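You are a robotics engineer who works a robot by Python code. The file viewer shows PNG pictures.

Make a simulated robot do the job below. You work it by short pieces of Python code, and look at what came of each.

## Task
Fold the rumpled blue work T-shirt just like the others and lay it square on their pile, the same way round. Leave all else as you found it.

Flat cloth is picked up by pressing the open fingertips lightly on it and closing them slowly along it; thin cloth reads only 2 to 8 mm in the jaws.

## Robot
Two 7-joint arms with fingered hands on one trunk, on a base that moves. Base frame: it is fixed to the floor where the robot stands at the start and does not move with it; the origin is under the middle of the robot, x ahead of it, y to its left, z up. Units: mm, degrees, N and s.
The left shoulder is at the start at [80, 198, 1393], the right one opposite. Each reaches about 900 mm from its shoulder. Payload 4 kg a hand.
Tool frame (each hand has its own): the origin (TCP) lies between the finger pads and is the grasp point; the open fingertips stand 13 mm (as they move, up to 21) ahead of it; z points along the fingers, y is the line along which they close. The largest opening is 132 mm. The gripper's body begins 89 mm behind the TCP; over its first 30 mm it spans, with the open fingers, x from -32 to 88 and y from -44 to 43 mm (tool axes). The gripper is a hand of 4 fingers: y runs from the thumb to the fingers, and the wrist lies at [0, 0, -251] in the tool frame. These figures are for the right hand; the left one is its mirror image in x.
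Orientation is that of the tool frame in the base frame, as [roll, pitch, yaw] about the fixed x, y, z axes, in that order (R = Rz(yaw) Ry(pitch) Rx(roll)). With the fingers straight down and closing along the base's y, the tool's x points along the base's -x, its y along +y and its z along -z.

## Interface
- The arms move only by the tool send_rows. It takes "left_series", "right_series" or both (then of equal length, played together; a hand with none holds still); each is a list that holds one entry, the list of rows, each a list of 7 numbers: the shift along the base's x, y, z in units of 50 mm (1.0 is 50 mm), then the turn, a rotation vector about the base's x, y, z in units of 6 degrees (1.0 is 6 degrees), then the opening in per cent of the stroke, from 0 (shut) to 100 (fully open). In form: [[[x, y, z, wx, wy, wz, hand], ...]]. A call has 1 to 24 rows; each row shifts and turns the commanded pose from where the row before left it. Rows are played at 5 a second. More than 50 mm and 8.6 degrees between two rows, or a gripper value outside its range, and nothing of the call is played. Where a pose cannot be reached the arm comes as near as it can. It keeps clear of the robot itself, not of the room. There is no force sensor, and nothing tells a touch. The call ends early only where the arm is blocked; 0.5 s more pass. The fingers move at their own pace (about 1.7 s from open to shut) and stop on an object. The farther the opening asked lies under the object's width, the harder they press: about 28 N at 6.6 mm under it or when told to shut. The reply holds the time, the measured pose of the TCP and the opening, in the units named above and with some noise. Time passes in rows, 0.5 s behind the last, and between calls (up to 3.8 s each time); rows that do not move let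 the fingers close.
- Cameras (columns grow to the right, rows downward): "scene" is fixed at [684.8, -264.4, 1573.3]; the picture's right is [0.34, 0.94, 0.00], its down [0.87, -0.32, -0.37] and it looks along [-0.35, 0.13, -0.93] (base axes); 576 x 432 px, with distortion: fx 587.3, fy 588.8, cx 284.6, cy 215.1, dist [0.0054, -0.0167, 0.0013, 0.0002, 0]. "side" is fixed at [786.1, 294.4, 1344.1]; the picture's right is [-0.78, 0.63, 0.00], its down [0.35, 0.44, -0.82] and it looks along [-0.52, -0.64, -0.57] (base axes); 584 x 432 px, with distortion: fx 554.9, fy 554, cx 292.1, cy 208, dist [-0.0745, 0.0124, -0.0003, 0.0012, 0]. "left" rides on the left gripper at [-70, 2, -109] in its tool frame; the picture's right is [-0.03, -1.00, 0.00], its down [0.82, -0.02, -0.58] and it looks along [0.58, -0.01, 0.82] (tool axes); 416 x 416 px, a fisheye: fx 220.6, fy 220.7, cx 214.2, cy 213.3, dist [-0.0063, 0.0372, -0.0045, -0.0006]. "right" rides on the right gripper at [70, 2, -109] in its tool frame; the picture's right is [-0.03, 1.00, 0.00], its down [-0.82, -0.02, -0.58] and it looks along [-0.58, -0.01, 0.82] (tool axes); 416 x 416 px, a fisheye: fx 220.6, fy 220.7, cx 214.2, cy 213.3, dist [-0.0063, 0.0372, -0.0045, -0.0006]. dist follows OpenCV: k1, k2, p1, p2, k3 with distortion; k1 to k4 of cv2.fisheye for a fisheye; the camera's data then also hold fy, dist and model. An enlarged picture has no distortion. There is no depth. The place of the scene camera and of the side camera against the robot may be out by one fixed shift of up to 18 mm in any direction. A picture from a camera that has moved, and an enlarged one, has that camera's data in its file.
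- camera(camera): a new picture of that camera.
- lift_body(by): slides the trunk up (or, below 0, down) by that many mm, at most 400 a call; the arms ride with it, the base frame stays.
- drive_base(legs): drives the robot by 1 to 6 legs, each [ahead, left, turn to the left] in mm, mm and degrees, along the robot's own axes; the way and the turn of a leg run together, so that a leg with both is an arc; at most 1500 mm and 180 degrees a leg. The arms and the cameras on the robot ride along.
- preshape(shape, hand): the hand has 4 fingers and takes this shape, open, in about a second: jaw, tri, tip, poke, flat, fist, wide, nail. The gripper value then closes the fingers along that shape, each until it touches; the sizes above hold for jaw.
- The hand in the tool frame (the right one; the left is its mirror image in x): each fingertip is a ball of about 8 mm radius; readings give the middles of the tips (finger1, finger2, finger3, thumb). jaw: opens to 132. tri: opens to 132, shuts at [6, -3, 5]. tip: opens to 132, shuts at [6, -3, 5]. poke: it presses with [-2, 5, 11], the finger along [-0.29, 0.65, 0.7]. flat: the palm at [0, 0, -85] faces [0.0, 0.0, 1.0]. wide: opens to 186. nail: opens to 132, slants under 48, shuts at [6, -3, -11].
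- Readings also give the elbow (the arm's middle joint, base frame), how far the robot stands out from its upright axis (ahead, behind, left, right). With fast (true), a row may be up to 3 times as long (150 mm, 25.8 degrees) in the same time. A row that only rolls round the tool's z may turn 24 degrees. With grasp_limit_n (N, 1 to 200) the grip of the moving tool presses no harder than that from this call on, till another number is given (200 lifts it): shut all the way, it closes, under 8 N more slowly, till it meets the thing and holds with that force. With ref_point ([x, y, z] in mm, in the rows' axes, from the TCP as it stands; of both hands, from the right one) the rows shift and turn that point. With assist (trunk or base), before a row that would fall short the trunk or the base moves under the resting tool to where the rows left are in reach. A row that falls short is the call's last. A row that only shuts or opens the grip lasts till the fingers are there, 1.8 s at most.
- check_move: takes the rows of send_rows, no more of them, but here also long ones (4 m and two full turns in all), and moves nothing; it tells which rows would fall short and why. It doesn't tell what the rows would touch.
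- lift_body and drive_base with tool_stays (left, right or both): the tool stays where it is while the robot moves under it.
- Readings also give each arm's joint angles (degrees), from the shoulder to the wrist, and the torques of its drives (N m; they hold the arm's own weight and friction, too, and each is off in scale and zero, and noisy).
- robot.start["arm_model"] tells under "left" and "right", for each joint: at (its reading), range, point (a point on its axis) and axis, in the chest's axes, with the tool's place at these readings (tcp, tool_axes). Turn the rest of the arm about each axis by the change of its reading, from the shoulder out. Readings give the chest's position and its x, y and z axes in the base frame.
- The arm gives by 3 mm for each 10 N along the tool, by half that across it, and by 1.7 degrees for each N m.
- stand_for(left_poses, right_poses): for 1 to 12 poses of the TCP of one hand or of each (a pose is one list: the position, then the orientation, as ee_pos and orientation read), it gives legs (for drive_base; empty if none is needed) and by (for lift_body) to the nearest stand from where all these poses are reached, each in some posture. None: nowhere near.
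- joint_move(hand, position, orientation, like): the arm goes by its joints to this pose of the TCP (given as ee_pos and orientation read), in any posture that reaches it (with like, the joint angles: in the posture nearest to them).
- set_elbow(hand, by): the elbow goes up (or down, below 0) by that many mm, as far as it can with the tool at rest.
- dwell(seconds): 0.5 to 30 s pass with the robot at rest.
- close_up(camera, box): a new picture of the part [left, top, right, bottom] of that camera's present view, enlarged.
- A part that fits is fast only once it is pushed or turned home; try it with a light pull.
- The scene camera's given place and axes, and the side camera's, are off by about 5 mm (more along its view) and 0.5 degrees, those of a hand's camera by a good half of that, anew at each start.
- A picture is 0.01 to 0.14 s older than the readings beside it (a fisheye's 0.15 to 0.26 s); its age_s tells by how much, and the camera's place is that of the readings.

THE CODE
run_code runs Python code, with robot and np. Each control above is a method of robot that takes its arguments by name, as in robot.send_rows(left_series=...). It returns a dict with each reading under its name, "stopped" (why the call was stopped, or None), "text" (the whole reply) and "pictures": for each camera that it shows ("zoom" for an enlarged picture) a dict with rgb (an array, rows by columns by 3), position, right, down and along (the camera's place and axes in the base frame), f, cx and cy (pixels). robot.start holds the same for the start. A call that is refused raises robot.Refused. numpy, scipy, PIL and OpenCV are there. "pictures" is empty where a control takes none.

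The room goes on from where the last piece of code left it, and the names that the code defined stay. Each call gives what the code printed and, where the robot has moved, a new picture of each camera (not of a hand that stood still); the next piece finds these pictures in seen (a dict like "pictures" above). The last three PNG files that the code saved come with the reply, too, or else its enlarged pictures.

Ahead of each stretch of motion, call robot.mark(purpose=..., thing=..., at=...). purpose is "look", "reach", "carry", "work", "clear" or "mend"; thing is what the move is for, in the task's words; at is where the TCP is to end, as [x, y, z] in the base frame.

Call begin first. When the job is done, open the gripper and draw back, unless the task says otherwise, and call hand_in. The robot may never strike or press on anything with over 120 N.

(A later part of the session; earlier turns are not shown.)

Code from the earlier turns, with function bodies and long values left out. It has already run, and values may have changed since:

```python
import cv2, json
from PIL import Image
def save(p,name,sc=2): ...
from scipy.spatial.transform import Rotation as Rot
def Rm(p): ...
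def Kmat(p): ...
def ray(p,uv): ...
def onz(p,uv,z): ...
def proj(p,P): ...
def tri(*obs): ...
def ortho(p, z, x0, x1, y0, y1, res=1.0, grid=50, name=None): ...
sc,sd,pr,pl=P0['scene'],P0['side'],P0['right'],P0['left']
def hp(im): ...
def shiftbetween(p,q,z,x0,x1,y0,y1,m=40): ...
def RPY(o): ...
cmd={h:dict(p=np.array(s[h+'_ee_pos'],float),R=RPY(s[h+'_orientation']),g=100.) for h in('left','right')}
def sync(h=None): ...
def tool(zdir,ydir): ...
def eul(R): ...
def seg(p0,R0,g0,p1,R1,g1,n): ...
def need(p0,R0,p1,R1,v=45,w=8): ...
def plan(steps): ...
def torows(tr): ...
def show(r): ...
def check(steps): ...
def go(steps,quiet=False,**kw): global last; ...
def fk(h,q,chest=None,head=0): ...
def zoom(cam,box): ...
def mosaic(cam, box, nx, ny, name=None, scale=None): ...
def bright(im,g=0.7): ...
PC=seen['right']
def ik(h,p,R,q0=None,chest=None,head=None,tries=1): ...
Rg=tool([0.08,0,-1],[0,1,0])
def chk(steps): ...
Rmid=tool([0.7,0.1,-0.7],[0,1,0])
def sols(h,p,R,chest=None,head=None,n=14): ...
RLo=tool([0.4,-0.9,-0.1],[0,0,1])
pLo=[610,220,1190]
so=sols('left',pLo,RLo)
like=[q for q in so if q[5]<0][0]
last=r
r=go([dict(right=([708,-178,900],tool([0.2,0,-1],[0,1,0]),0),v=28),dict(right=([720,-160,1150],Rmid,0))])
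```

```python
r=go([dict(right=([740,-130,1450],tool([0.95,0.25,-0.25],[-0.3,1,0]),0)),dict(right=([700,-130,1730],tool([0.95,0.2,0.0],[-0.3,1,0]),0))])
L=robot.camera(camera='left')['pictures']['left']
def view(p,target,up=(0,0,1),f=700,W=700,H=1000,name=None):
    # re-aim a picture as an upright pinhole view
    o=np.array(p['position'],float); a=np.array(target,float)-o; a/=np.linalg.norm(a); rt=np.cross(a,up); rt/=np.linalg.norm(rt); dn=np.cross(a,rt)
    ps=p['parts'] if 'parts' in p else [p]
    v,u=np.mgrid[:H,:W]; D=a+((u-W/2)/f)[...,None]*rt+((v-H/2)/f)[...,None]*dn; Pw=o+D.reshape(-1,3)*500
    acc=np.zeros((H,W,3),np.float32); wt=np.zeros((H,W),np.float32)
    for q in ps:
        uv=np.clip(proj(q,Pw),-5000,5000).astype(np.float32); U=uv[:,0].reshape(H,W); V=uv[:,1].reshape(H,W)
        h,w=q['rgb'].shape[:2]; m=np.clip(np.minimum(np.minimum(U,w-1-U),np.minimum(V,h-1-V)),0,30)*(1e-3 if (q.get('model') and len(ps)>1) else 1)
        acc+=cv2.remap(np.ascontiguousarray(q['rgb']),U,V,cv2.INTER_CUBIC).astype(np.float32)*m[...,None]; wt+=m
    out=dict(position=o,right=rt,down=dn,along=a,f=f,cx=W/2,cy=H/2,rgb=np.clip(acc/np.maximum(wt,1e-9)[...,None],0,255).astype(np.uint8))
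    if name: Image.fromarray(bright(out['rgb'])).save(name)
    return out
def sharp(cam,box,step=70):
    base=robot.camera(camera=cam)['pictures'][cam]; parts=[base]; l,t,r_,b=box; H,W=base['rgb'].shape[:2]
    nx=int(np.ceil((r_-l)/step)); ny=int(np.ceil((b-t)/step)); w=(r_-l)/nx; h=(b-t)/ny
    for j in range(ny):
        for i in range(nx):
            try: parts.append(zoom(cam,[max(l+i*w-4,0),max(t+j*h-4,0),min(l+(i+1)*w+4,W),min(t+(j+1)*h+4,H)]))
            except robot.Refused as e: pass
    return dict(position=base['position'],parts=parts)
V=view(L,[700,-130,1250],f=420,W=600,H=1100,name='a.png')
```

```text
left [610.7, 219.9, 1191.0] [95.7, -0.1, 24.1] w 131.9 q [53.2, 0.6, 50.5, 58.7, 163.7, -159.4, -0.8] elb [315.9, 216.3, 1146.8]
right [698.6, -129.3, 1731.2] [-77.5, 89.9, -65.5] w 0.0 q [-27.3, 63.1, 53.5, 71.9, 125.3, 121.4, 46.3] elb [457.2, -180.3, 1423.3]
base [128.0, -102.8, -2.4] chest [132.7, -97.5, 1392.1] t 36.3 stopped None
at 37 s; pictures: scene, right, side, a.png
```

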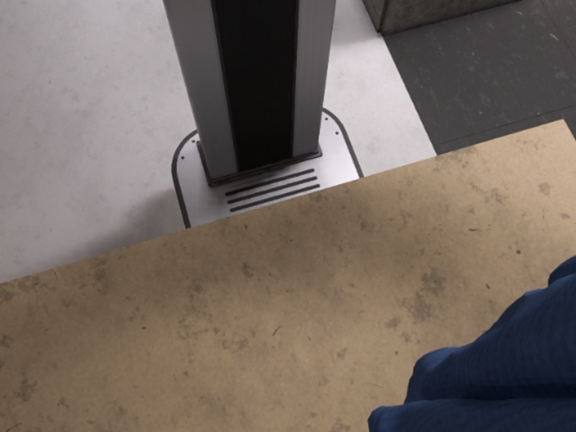

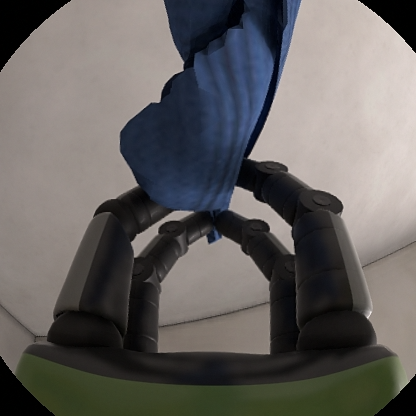

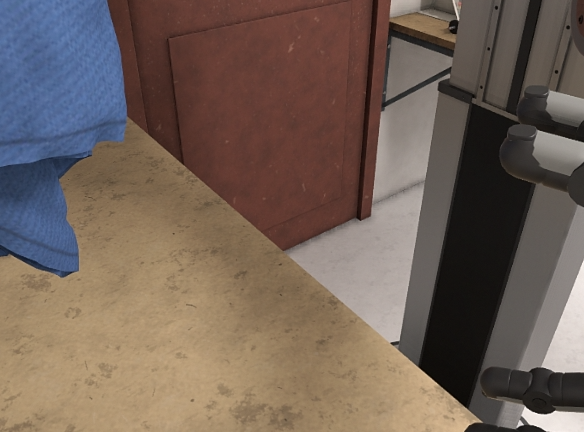

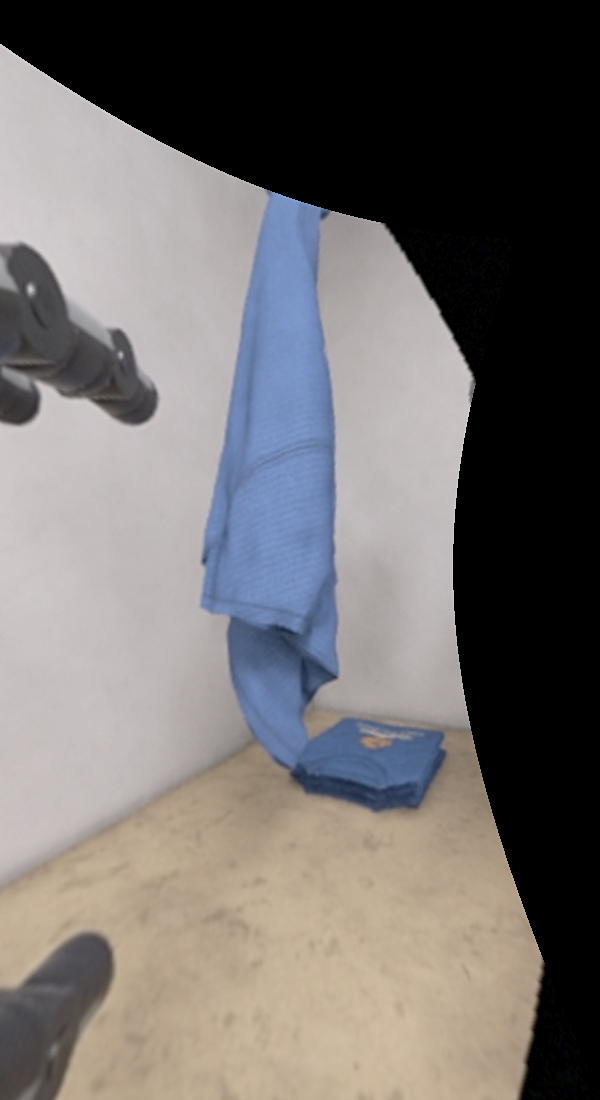

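```python
LS=sharp('left',[40,20,340,190],step=65)
V1=view(LS,[700,-130,1450],f=1100,W=600,H=1000); V2=view(LS,[700,-130,1130],f=1100,W=600,H=1000)
Image.fromarray(bright(np.hstack([V1['rgb'],V2['rgb']]))).save('a.png')
RS=sharp('right',[100,0,320,250],step=110)
V3=view(RS,[680,-130,1650],f=500,W=700,H=900)
SS=mosaic('side',[0,0,150,290],1,2,scale=1700)
h=900; im=np.hstack([V3['rgb'],cv2.resize(SS['rgb'],(int(SS['rgb'].shape[1]*h/SS['rgb'].shape[0]),h))]); Image.fromarray(bright(im)).save('b.png')
```

```text
at 44 s; pictures: a.png, b.png
```

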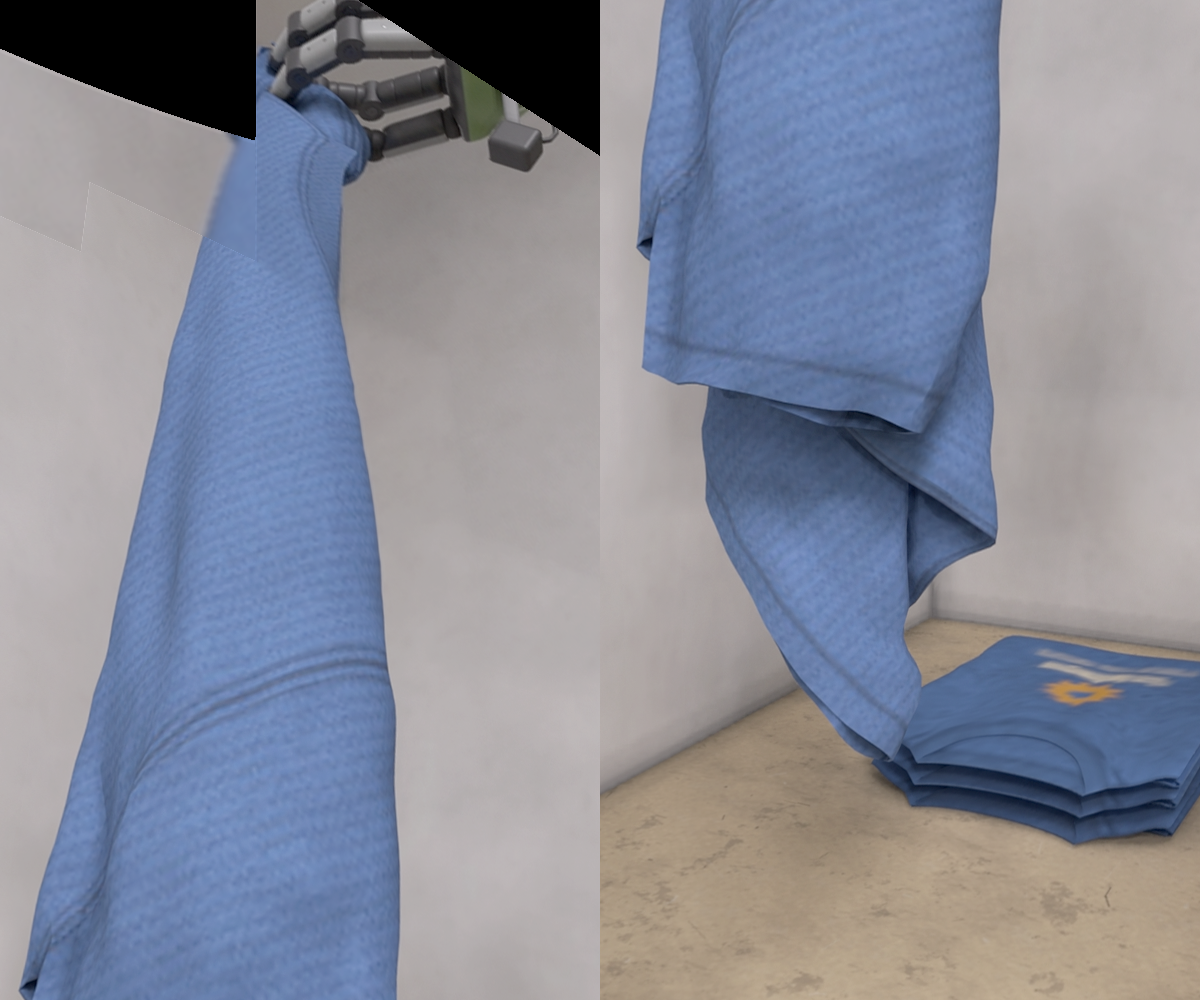

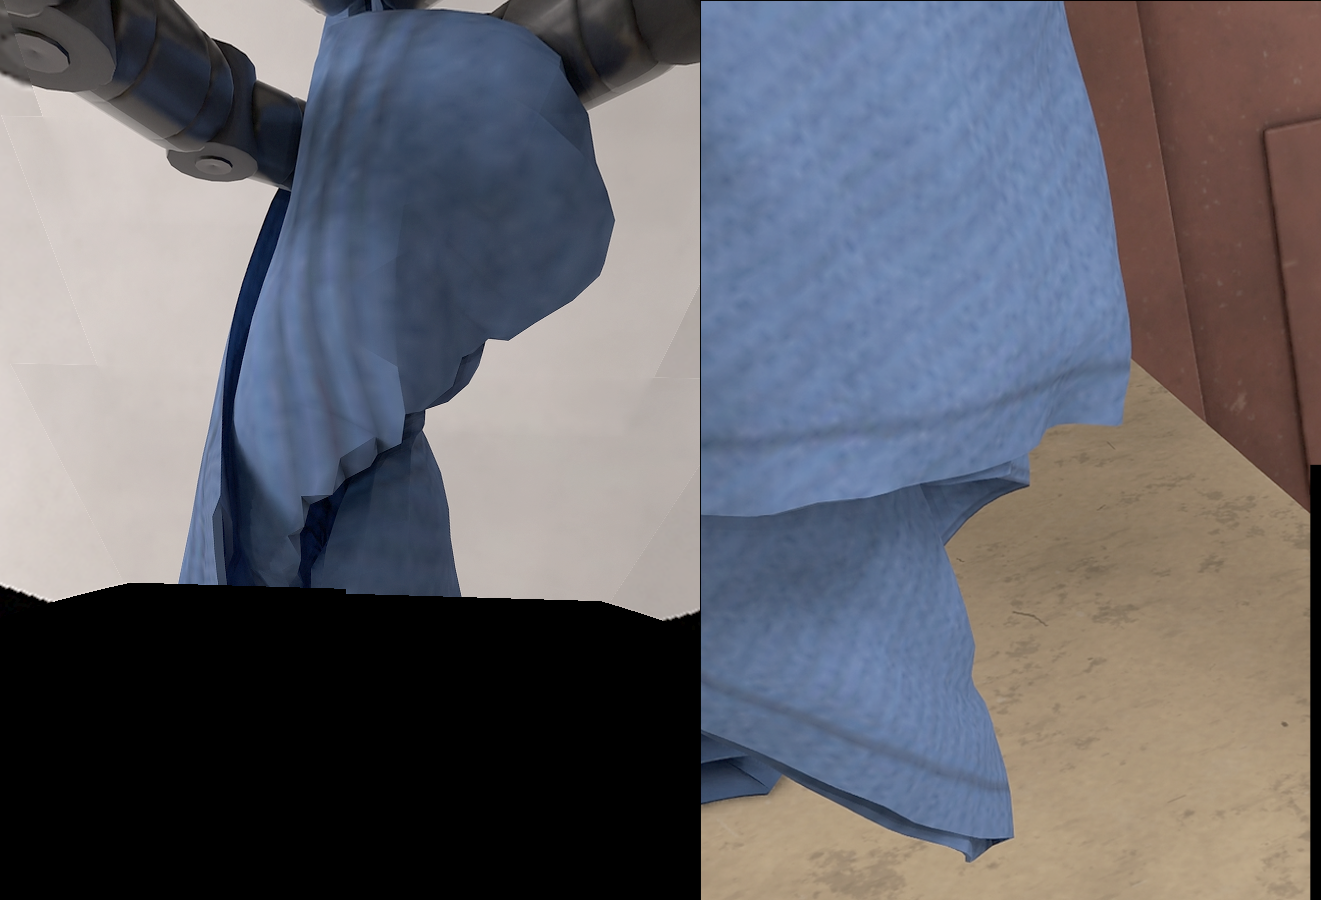

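```python
OFF=np.array([0,-9.,0])
def fix(p):
    q=dict(p); q['position']=np.array(p['position'])+OFF; return q
k=SS['rgb'].shape[0]/900
print('sleeve near corner',tri((V2,(320,432)),(fix(SS),((1122-700)*k,425*k))))
print('lowest',tri((V2,(298,755)),(fix(SS),((1012-700)*k,838*k))))
print('hem bend',tri((V2,(396,542)),(fix(SS),((1029-700)*k,486*k))))
d=ray(V1,(385,665))[0]; o=V1['position']
for t in (350,400,450,500): print(t,(o+d*t).round())
SC=robot.camera(camera='scene')['pictures']['scene']
for t in (400,425,450,475,500): print(t,proj(fix(SC),o+d*t).round())
Zs=zoom('scene',[350,240,576,432]); Image.fromarray(bright(cv2.resize(Zs['rgb'],None,fx=1.5,fy=1.5),0.5)).save('a.png')
```

```text
sleeve near corner (array([ 661. ,  -64. , 1166.2]), [0.2, 0.2])
lowest (array([ 696.8, -121.5, 1019.8]), [0.3, 0.3])
hem bend (array([ 661.6, -146.5, 1113.3]), [1.4, 1.4])
350 [ 618.  -19. 1319.]
400 [ 635.  -63. 1336.]
450 [ 652. -108. 1353.]
500 [ 668. -152. 1369.]
400 [683. 166.]
425 [663. 189.]
450 [641. 215.]
475 [616. 244.]
500 [587. 277.]
at 44 s; pictures: a.png
```

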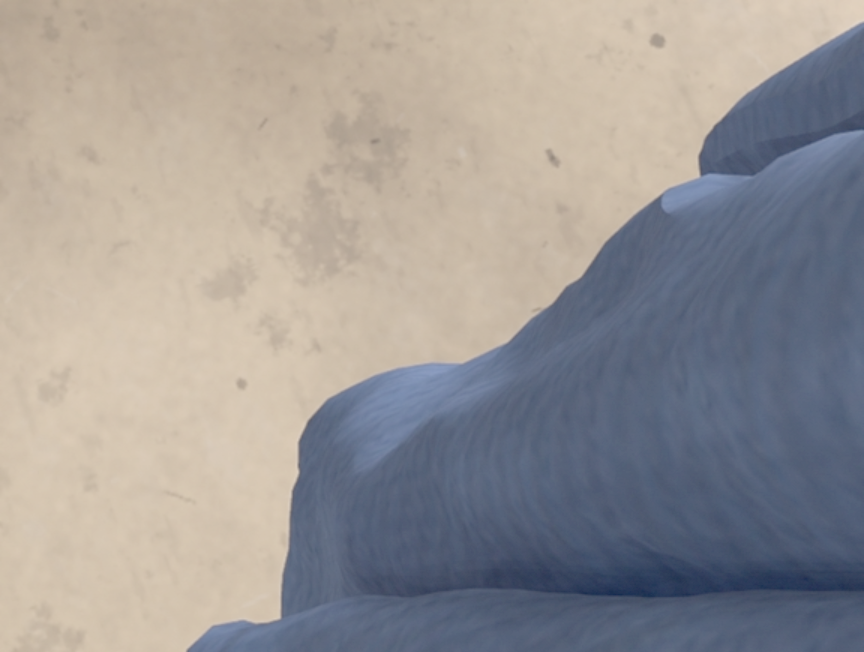

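```python
def az(a,el=0): a=np.radians(a); e=np.radians(el); return np.array([np.cos(a)*np.cos(e),np.sin(a)*np.cos(e),np.sin(e)])
RR=tool(az(-15,-5),az(75)); RL=tool(az(-35,0),-az(55))
st=[dict(right=([880,-190,1590],RR,0),left=([690,10,1200],RL,100),v=30,w=6.5)]
if chk(st):
    robot.mark(purpose='reach',thing="the T-shirt's other shoulder",at=[690,10,1200])
    r=go(st)
    LS2=sharp('left',[130,20,300,340],step=85)
    V4=view(LS2,[880,-190,1330],f=650,W=700,H=1100,name='a.png')
```

```text
15 rows: every row is in reach
left [691.7, 10.1, 1198.2] [-175.2, -89.6, -39.7] w 131.9 q [14.7, -24.2, 31.7, 113.0, 81.6, -63.5, -124.0] elb [205.3, 91.1, 1076.7]
right [881.2, -189.5, 1591.4] [177.0, 84.7, 161.9] w 0.0 q [-24.2, 60.7, 30.2, 65.6, 115.2, 91.0, 77.5] elb [491.3, -183.6, 1347.5]
base [128.0, -102.8, -2.4] chest [132.7, -97.5, 1390.8] t 48.0 stopped None
at 49 s; pictures: scene, right, left, side, a.png
```

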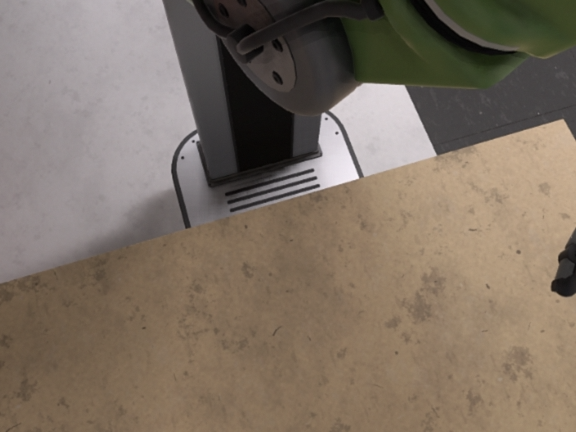

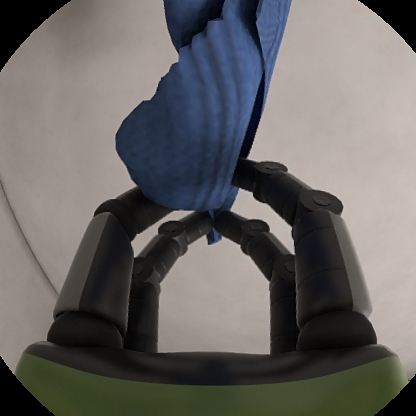

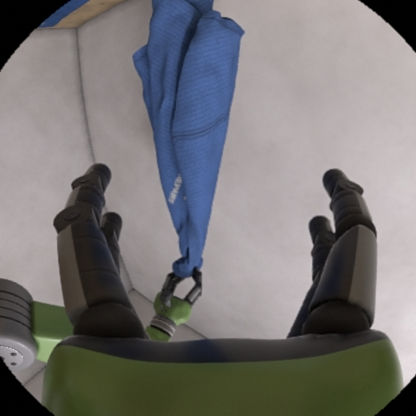

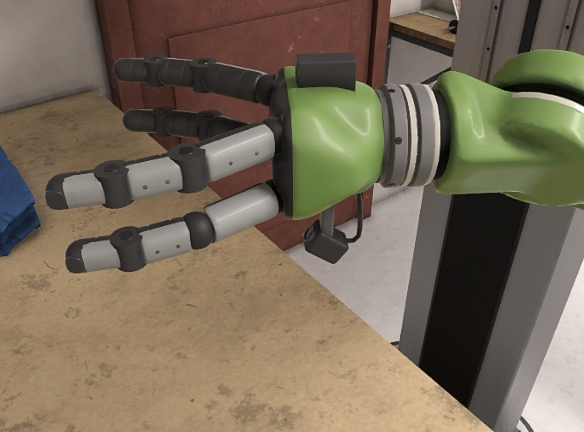

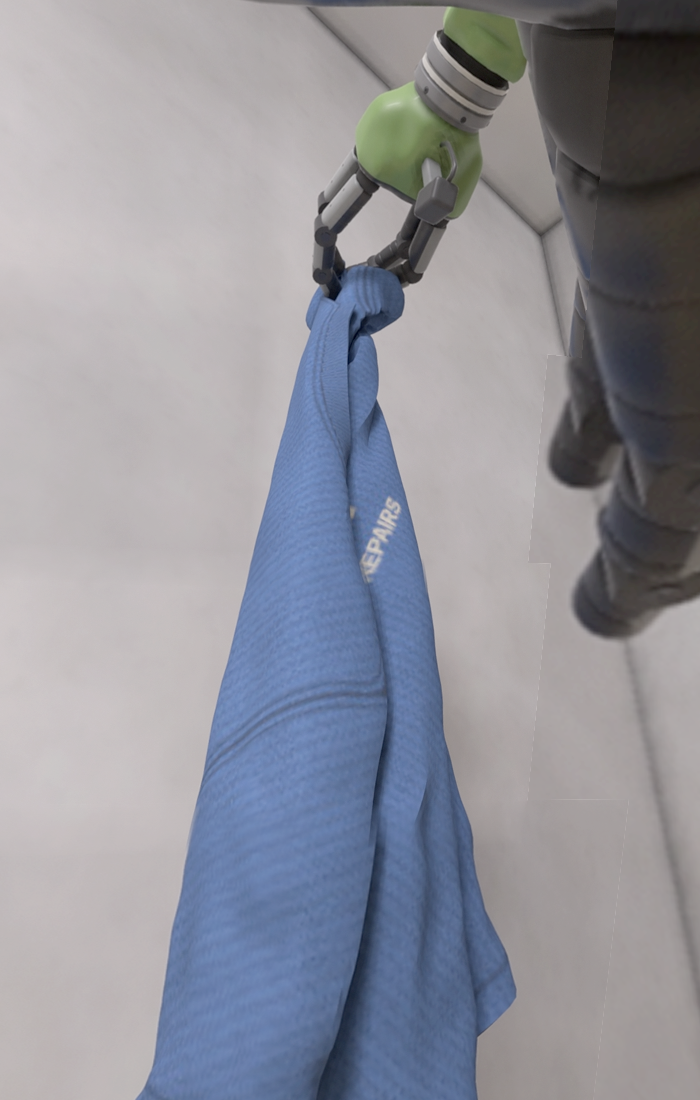

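```python
def moved(p,c0,c1,yaw):
    Rz=Rot.from_euler('z',yaw,degrees=True); q=dict(p)
    q['position']=Rz.apply(np.array(p['position'])-c0)+c1
    for k in('right','down','along'): q[k]=Rz.apply(p[k])
    return q
V1m=moved(V1,np.array([698.6,-129.3,1731.2]),np.array([881.2,-189.5,1591.4]),-27)
seam1=np.array([(385,665),(345,660),(300,665),(250,682),(200,710),(160,745)],float)
def dense(c,n=20): return np.vstack([np.linspace(c[i],c[i+1],n) for i in range(len(c)-1)])
seam4=dense(np.array([(385,697),(350,693),(315,693),(280,712),(240,742),(205,772)],float))
for u in seam1:
    b=min([(tri((V1m,u),(V4,w)),w) for w in seam4],key=lambda t:t[0][1][0]); print(u,b)
V5=view(LS2,[850,-150,1220],f=1300,W=800,H=800,name='a.png')
print(V4['position'],ray(V4,(385,697)))
```

```text
[385. 665.] ((array([ 845.8, -178.6, 1223.4]), [0.0, 0.0]), array([377.63157895, 696.15789474]))
[345. 660.] ((array([ 862.3, -189.3, 1229.3]), [0.1, 0.1]), array([370.26315789, 695.31578947]))
[300. 665.] ((array([ 884. , -129.1, 1205.3]), [0.0, 0.0]), array([258.94736842, 727.78947368]))
[250. 682.] ((array([ 903. , -126.3, 1197.3]), [0.1, 0.1]), array([232.63157895, 748.31578947]))
[200. 710.] ((array([ 921.1, -122.1, 1185.9]), [0.9, 0.9]), array([205., 772.]))
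[160. 745.] ((array([ 936.2, -132.7, 1182.4]), [7.3, 7.3]), array([205., 772.]))
[ 601.    69.3 1130. ] [[ 0.67098832 -0.6952116   0.25778965]]
at 49 s; pictures: a.png
```

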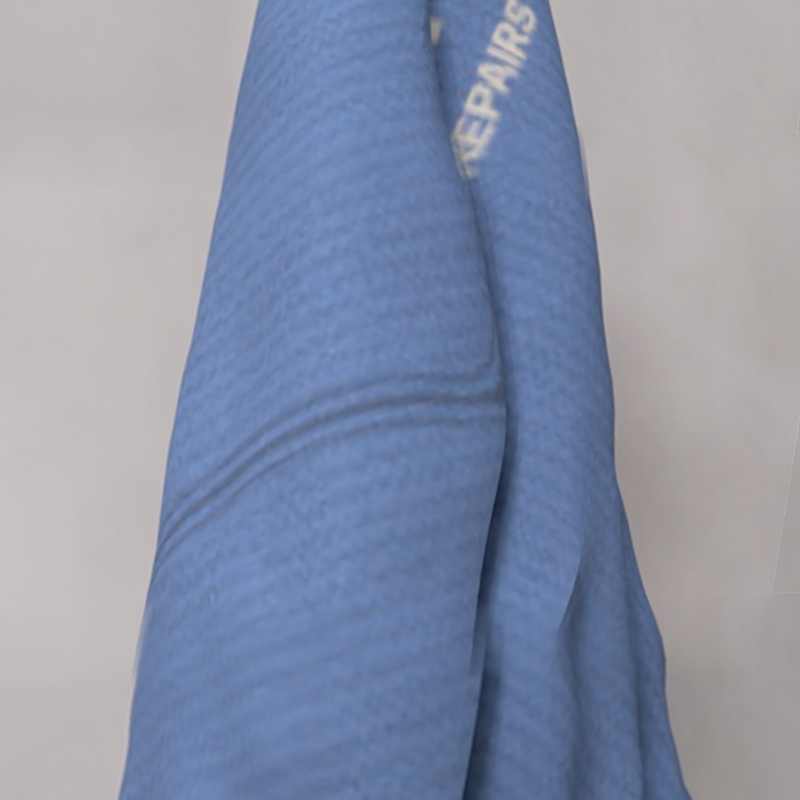

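```python
def cand(pr_,yaw,el,la,back=110):
    Rz=Rot.from_euler('z',yaw+15,degrees=True); e=np.array(pr_)+Rz.apply(np.array([836,-174,1220])-np.array([881,-189.5,1591]))
    pl_=e-az(la)*back
    print(yaw,e.round(),pl_.round(),ik('right',np.array(pr_,float),tool(az(yaw,el),az(yaw+90))),end=' ')
    st=[dict(right=(pr_,tool(az(yaw,el),az(yaw+90)),0),left=(pl_,tool(az(la,5),-az(la+90)),70),v=30,w=6.5)]
    chk(st+[dict(left=(e+az(la)*15,None,70))]); return st
c1=cand([850,-280,1620],-50,-10,-15)
c2=cand([830,-280,1620],-60,-5,-22)
c3=cand([810,-290,1620],-70,0,-25)
```

```text
-50 [ 822. -241. 1249.] [ 716. -213. 1249.] (array([-25.,  82.,  19.,  44.,  75., 108.,  89.]), np.float64(0.0)) 11 rows: every row is in reach
-60 [ 809. -237. 1249.] [ 707. -196. 1249.] (array([-27.,  84.,  14.,  41.,  61., 110.,  95.]), np.float64(0.0)) 11 rows: every row is in reach
-70 [ 797. -244. 1249.] [ 697. -198. 1249.] (array([-27.,  86.,  10.,  38.,  49., 115.,  98.]), np.float64(0.0)) 12 rows: every row is in reach
at 51 s; pictures: scene, side
```

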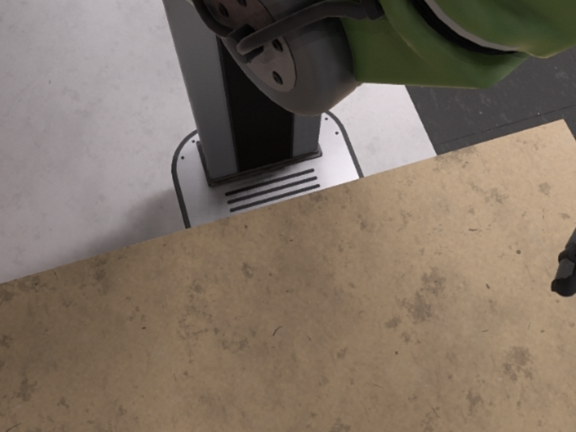

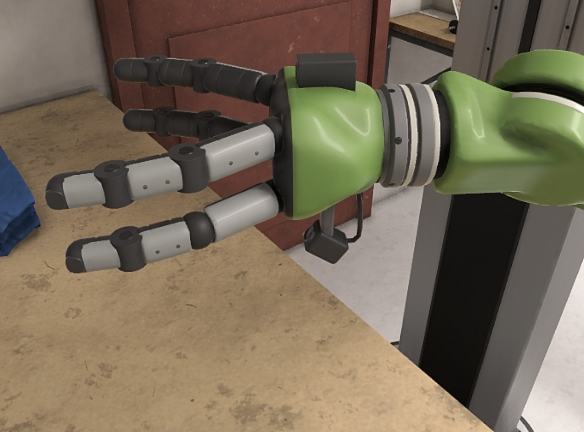

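```python
c4=cand([780,-290,1615],-82,0,-28,back=105)
use=c4 if chk(c4) else c3
robot.mark(purpose='reach',thing="the T-shirt's other shoulder",at=[780,-242,1244])
r=go(use)
robot.dwell(seconds=1.0)
LS3=sharp('left',[110,20,320,340],step=105)
V6=view(LS3,[780,-260,1290],f=600,W=800,H=1000,name='a.png')
```

```text
-82 [ 777. -243. 1244.] [ 684. -193. 1244.] (array([-28.,  98.,  -0.,  27.,  32., 131.,  96.]), np.float64(0.0)) 14 rows: every row is in reach
11 rows: every row is in reach
left [685.2, -193.8, 1242.4] [-0.5, -85.2, 152.7] w 87.6 q [-32.7, -22.1, 39.7, 105.3, -6.6, -33.4, -68.9] elb [235.0, 82.8, 1088.5]
right [780.3, -289.4, 1615.6] [24.1, 89.8, -57.8] w 0.0 q [-28.0, 96.6, 3.5, 23.8, 32.0, 131.5, 97.1] elb [494.9, -159.2, 1478.6]
base [128.0, -102.8, -2.4] chest [132.5, -97.6, 1392.6] t 53.9 stopped None
at 55 s; pictures: scene, right, left, side, a.png
```

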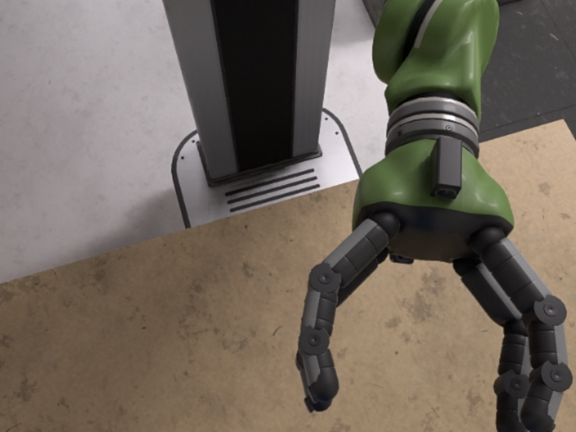

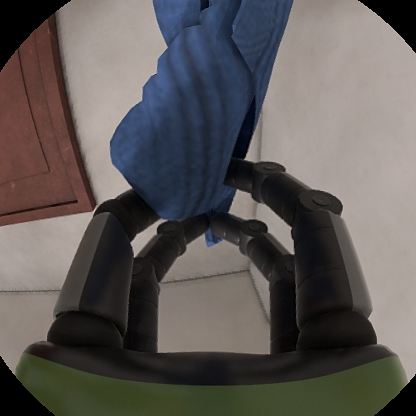

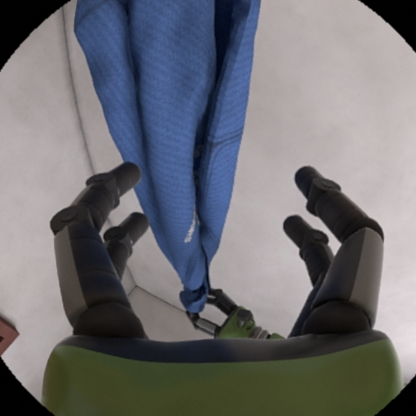

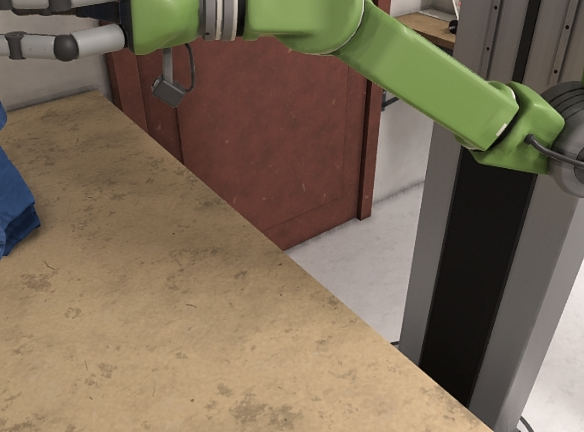

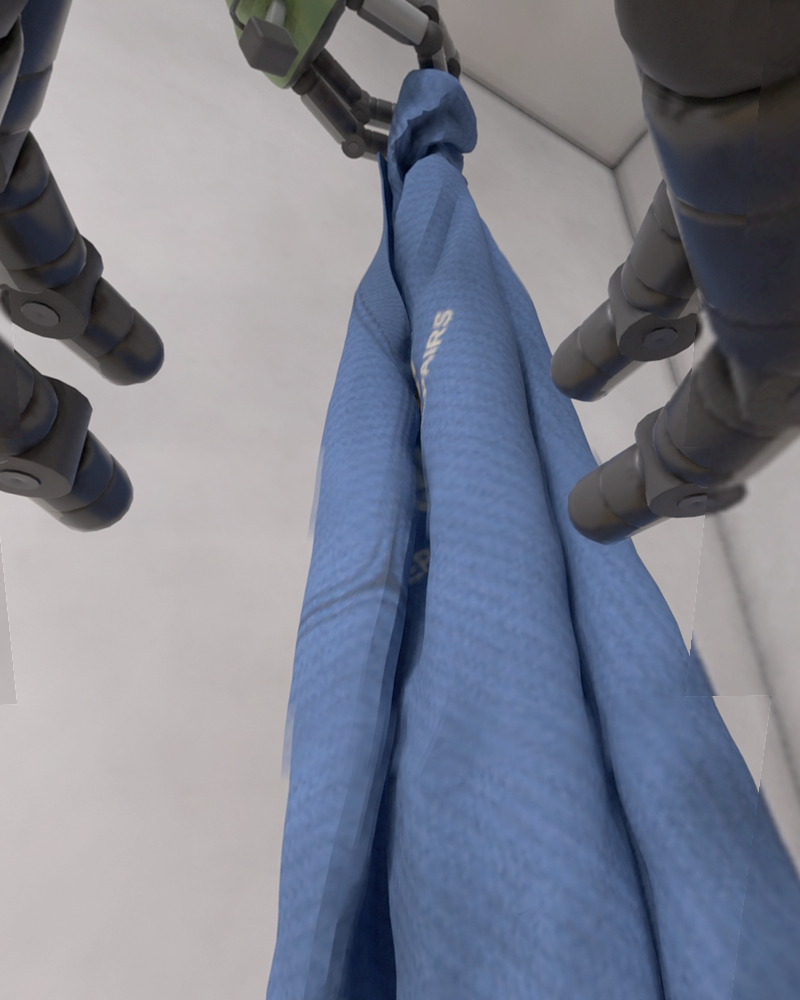

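```python
c1_=np.array([780.3,-289.4,1615.6])
V4m=moved(V4,np.array([881.2,-189.5,1591.4]),c1_,-67)
print('shoulder',tri((V4m,(383,697)),(V6,(387,580))),' S of print',tri((V4m,(393,505)),(V6,(442,316))))
for yaw in(-55,-60,-75):
    Vm=moved(V4,np.array([881.2,-189.5,1591.4]),c1_,yaw); print(yaw,tri((Vm,(383,697)),(V6,(387,580))),tri((Vm,(393,505)),(V6,(442,316))))
print(V6['position'],ray(V6,[(387,580),(300,615),(408,580),(432,580),(570,580)]).round(3))
V7=view(LS3,[780,-250,1250],f=1100,W=800,H=800); Image.fromarray(bright(V7['rgb'],0.55)).save('a.png')
```

```text
shoulder (array([ 773.6, -250.8, 1248.3]), [1.3, 1.3])  S of print (array([ 756.3, -268.7, 1382.1]), [0.4, 0.4])
-55 (array([ 767.2, -246.9, 1246. ]), [0.6, 0.6]) (array([ 753.8, -267. , 1378.1]), [0.1, 0.1])
-60 (array([ 770. , -248.6, 1247. ]), [0.9, 0.9]) (array([ 755. , -267.9, 1379.9]), [0.1, 0.1])
-75 (array([ 777.1, -253. , 1249.6]), [1.8, 1.8]) (array([ 757.5, -269.3, 1384.2]), [1.0, 1.0])
[ 593.6 -147.2 1163.9] [[ 0.802 -0.46   0.382]
 [ 0.881 -0.344  0.325]
 [ 0.784 -0.49   0.382]
 [ 0.762 -0.523  0.382]
 [ 0.621 -0.692  0.368]]
at 55 s; pictures: a.png
```

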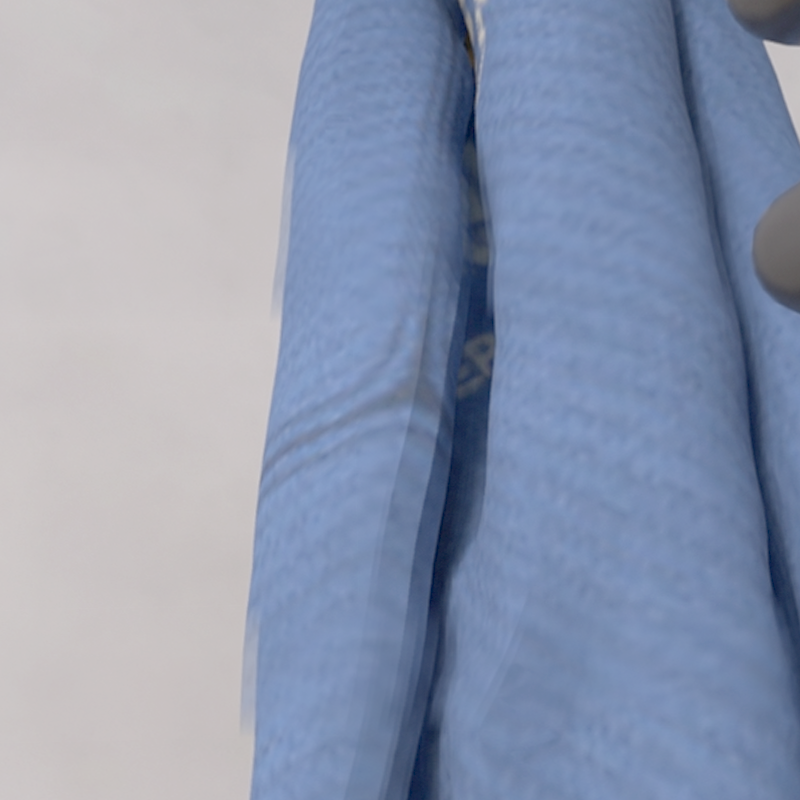

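```python
robot.mark(purpose='reach',thing="the T-shirt's other shoulder",at=[802,-244,1250])
r=go([dict(left=([736,-209,1247],None,36),n=4),dict(left=([802,-244,1250],None,36),v=16)])
Lz=sharp('left',[130,80,300,300],step=220); view(Lz,[802,-244,1255],f=700,W=700,H=700,name='a.png');
```

```text
left [802.6, -244.4, 1248.5] [-0.5, -85.2, 152.5] w 47.4 q [-29.2, 2.0, 36.1, 80.5, -2.3, -27.7, -74.9] elb [337.8, 23.5, 1112.2]
right [780.3, -289.5, 1616.1] [41.8, 89.8, -40.1] w 0.0 q [-28.0, 96.4, 3.7, 24.0, 31.9, 131.5, 96.9] elb [494.5, -159.2, 1476.6]
base [128.0, -102.8, -2.4] chest [133.0, -97.7, 1392.6] t 57.8 stopped None
at 58 s; pictures: scene, right, left, side, a.png
```

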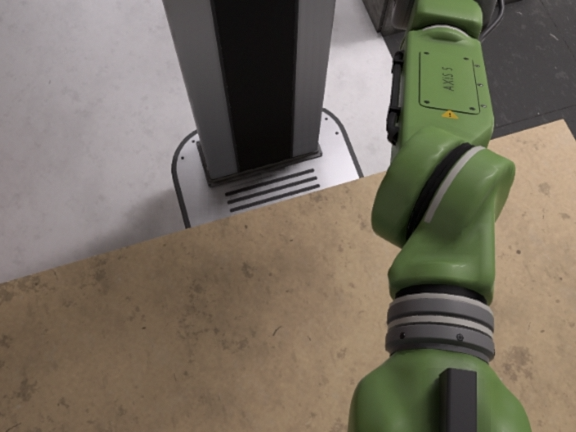

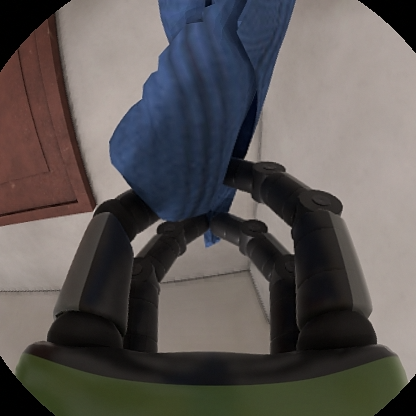

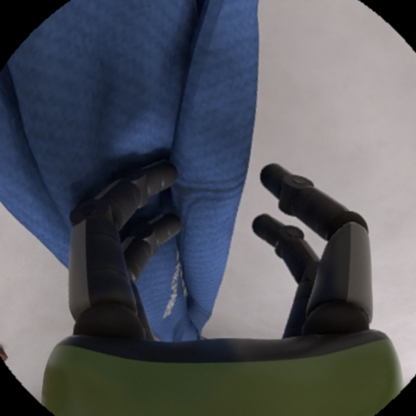

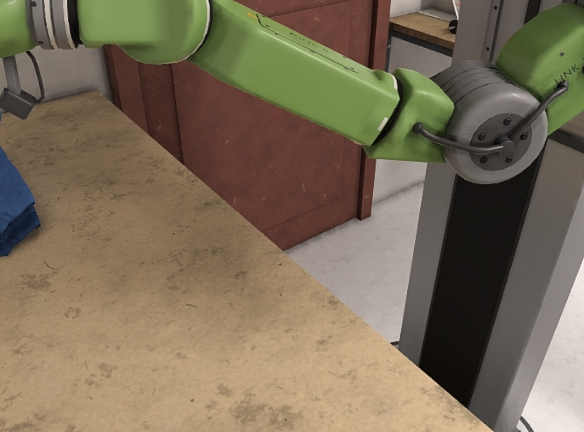

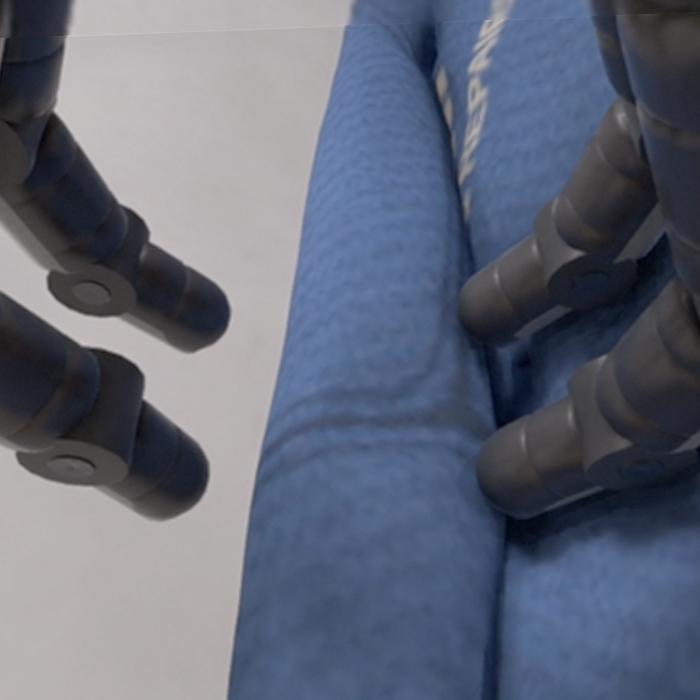

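```python
p=cmd['left']['p']+30*az(-28)-5*az(62)
r=go([dict(left=(p,None,36),v=12)])
Lz=sharp('left',[130,80,300,300],step=220); view(Lz,p+[0,0,5],f=700,W=700,H=700,name='a.png');
```

```text
left [825.6, -262.8, 1249.8] [-0.9, -85.3, 152.9] w 47.3 q [-29.7, 8.2, 33.8, 74.5, -4.9, -25.4, -73.5] elb [352.6, 8.2, 1125.6]
right [780.4, -289.6, 1616.0] [42.2, 89.9, -39.6] w 0.0 q [-28.0, 96.4, 3.7, 24.0, 31.8, 131.5, 96.9] elb [494.5, -159.2, 1476.6]
base [128.0, -102.8, -2.4] chest [134.2, -98.7, 1391.5] t 63.0 stopped None
at 63 s; pictures: scene, left, side, a.png
```

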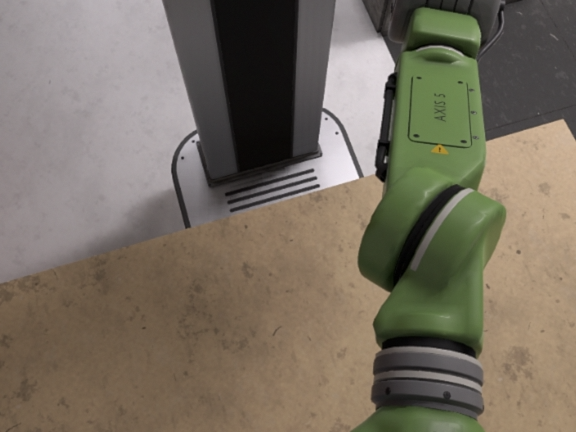

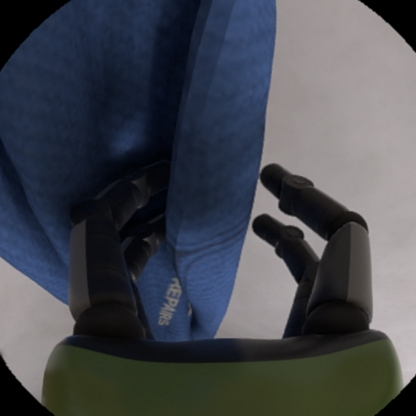

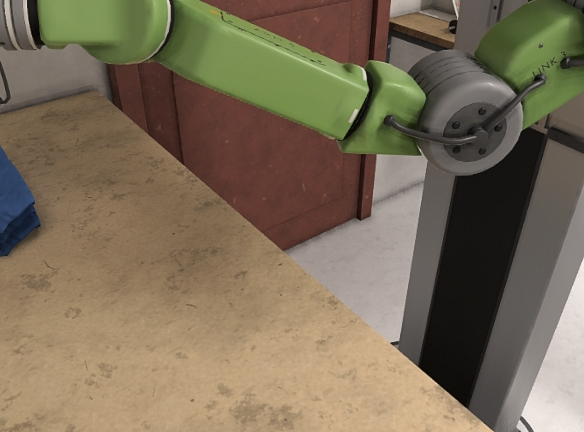

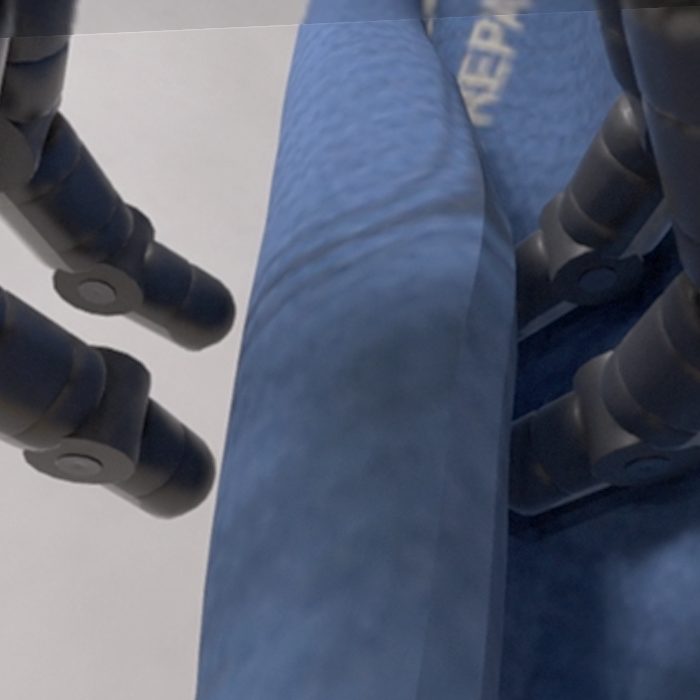

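```python
robot.mark(purpose='work',thing='T-shirt: spread it by its shoulders',at=[735,70,1570])
r=go([dict(left=(None,None,0),n=5),dict(left=(None,None,0),n=2)]); print(r['left_fingertips'])
def slerp(R0,R1,t): return Rot.from_rotvec((R1*R0.inv()).as_rotvec()*t)*R0
def sm(t): t=np.clip(t,0,1); return t*t*(3-2*t)
RR1=tool([0.92,0.15,-0.3],[0,1,0]); RL1=tool([0.92,-0.15,-0.3],[0,0,-1])
print(RL1.as_matrix().round(2).T, cmd['left']['R'].as_matrix().round(2).T)
pr0=cmd['right']['p'].copy(); pl0=cmd['left']['p'].copy(); R0=cmd['right']['R']; L0=cmd['left']['R']; pr1=np.array([735,-285,1570.])
d0=pl0-pr0; d1=np.array([15,355,0.]); N=22; tr={'left':[],'right':[]}
ax=np.cross(d0,d1); ang=np.arccos(d0@d1/np.linalg.norm(d0)/np.linalg.norm(d1)); ax/=np.linalg.norm(ax)
for i in range(1,N+1):
    t=i/N; u=0.5*t+0.5*sm(t); a=pr0+(pr1-pr0)*min(1,t/0.7); dd=Rot.from_rotvec(ax*ang*u).apply(d0)*(1+(355/np.linalg.norm(d0)-1)*min(1,t*3))
    tr['right'].append((a,slerp(R0,RR1,min(1,t/0.62)),0)); tr['left'].append((a+dd,slerp(L0,RL1,u),0))
chk(tr)
```

```text
left [825.6, -262.8, 1249.9] [-0.7, -85.2, 152.7] w 13.7 q [-29.7, 8.2, 33.8, 74.5, -4.9, -25.4, -73.6] elb [352.6, 8.2, 1125.6]
right [780.5, -289.7, 1615.9] [43.0, 89.8, -38.9] w 0.0 q [-28.0, 96.4, 3.7, 24.0, 31.9, 131.5, 96.9] elb [494.5, -159.2, 1476.6]
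base [128.0, -102.8, -2.4] chest [134.3, -98.7, 1391.5] t 65.8 stopped None
[[-17.3, 6.4, 1.1], [18.3, 6.3, 2.2], [17.6, -6.4, 1.0], [-18.5, -9.2, 1.7]]
[[-0.16 -0.99  0.  ]
 [-0.3   0.05 -0.95]
 [ 0.94 -0.15 -0.31]] [[-0.08  0.04  1.  ]
 [-0.47 -0.88  0.  ]
 [ 0.88 -0.47  0.09]]
22 rows: every row is in reach
at 66 s; pictures: scene, left, side
```

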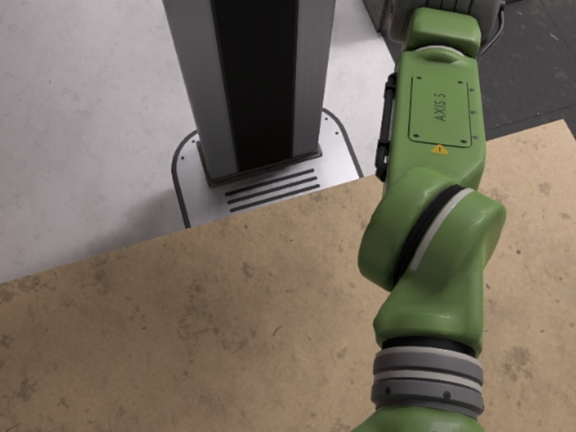

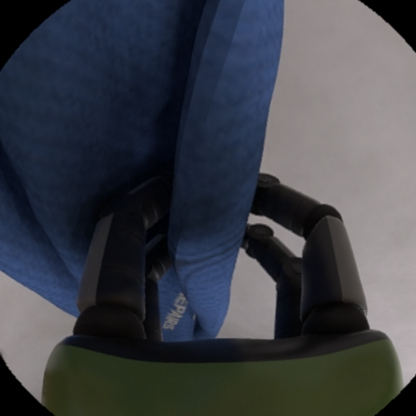

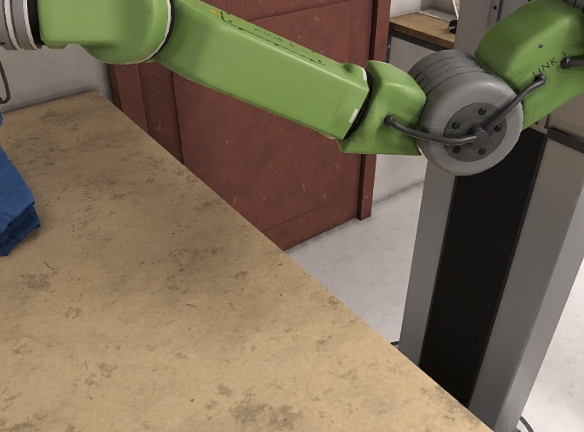

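```python
r=go(tr); print(r['left_fingertips'],r['right_fingertips'])
L=robot.camera(camera='left')['pictures']['left']; R_=robot.camera(camera='right')['pictures']['right']
Image.fromarray(bright(np.hstack([cv2.resize(L['rgb'],(700,700),interpolation=cv2.INTER_CUBIC),cv2.resize(R_['rgb'],(700,700),interpolation=cv2.INTER_CUBIC)]))).save('a.png')
```

```text
left [750.9, 69.0, 1568.4] [-107.8, -0.4, -99.3] w 12.9 q [5.0, 31.8, 80.0, 63.5, 58.0, -129.2, -134.3] elb [447.1, 104.0, 1346.8]
right [736.4, -286.7, 1571.4] [170.8, 72.1, 179.3] w 0.0 q [2.3, 46.4, 53.5, 84.1, 136.2, 145.2, 36.1] elb [480.4, -323.2, 1340.7]
base [128.0, -102.8, -2.4] chest [133.7, -98.8, 1391.5] t 74.7 stopped None
[[-17.2, 4.9, 0.3], [18.3, 6.3, 2.2], [17.6, -6.4, 1.0], [-18.5, -9.0, 2.4]] [[19.0, 12.1, 5.0], [-17.7, 7.0, 4.2], [-18.4, -9.1, 7.0], [19.8, -6.9, 6.0]]
at 75 s; pictures: scene, right, left, side, a.png
```

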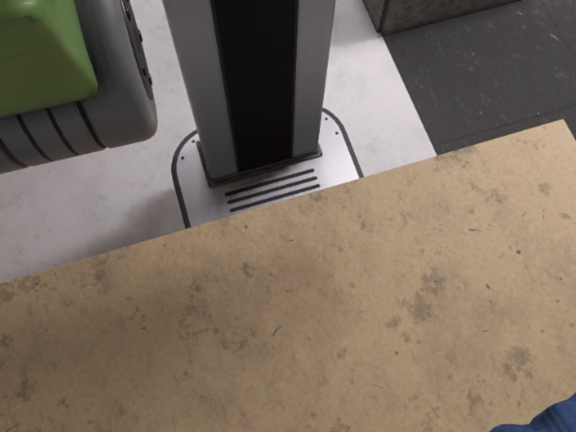

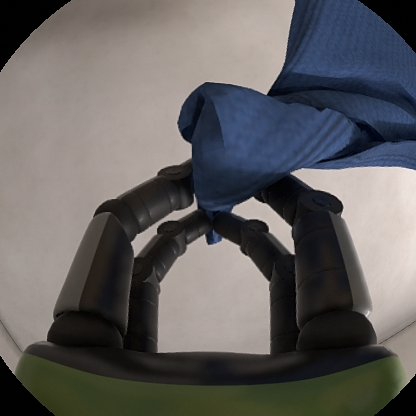

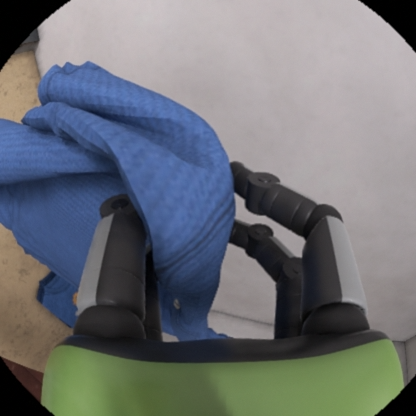

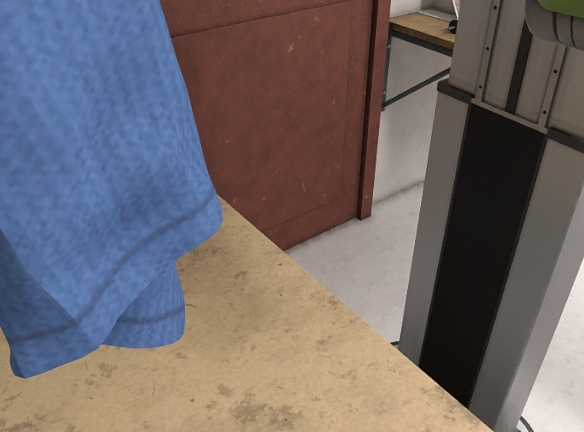

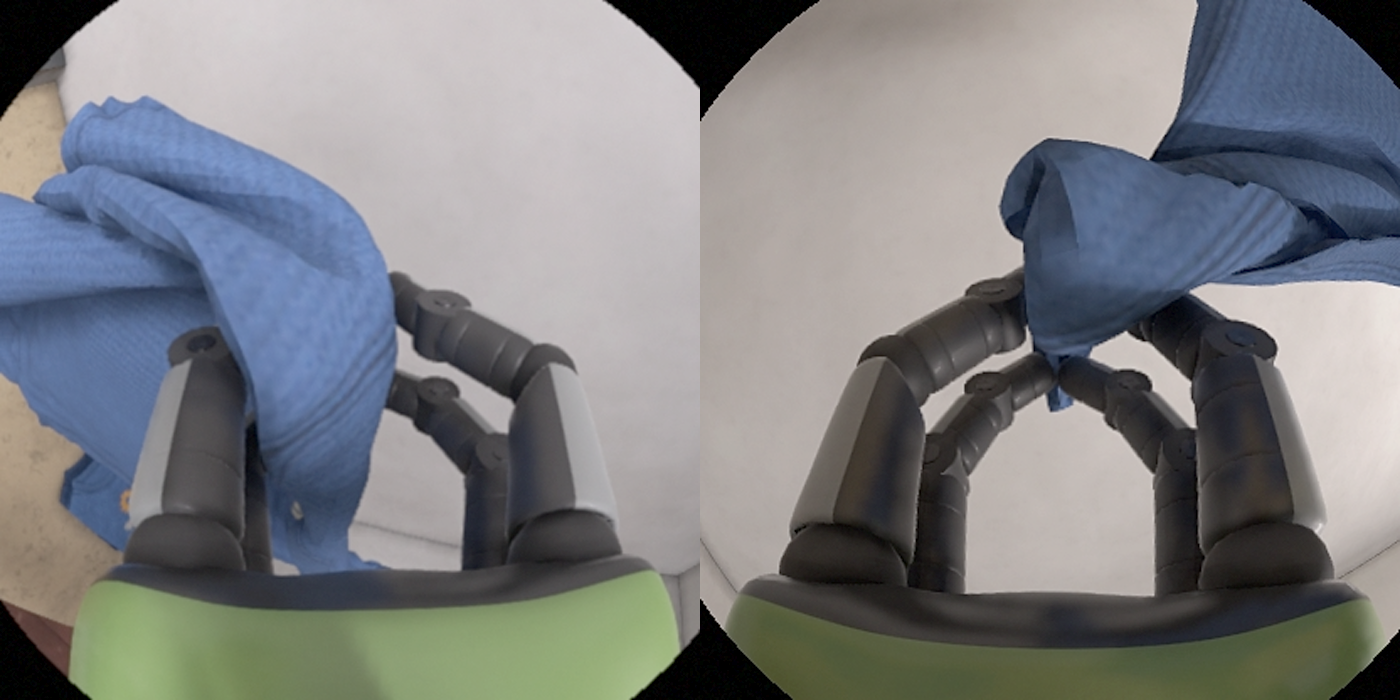

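```python
import os; print(sorted(os.listdir('.'))[:8],len(os.listdir('.')))
Va=view(PC,[900,450,700],f=500,W=600,H=600); Vb=view(pr,[900,450,700],f=700,W=600,H=600); Vc=view(pl,[400,700,400],f=300,W=600,H=600)
Image.fromarray(bright(np.hstack([Va['rgb'],Vb['rgb'],Vc['rgb']]))).save('a.png')
```

```text
['.link', '.mark', '.new', '.shown', 'a.png', 'b.png', 'now.json', 'o1.png'] 17
at 75 s; pictures: a.png
```

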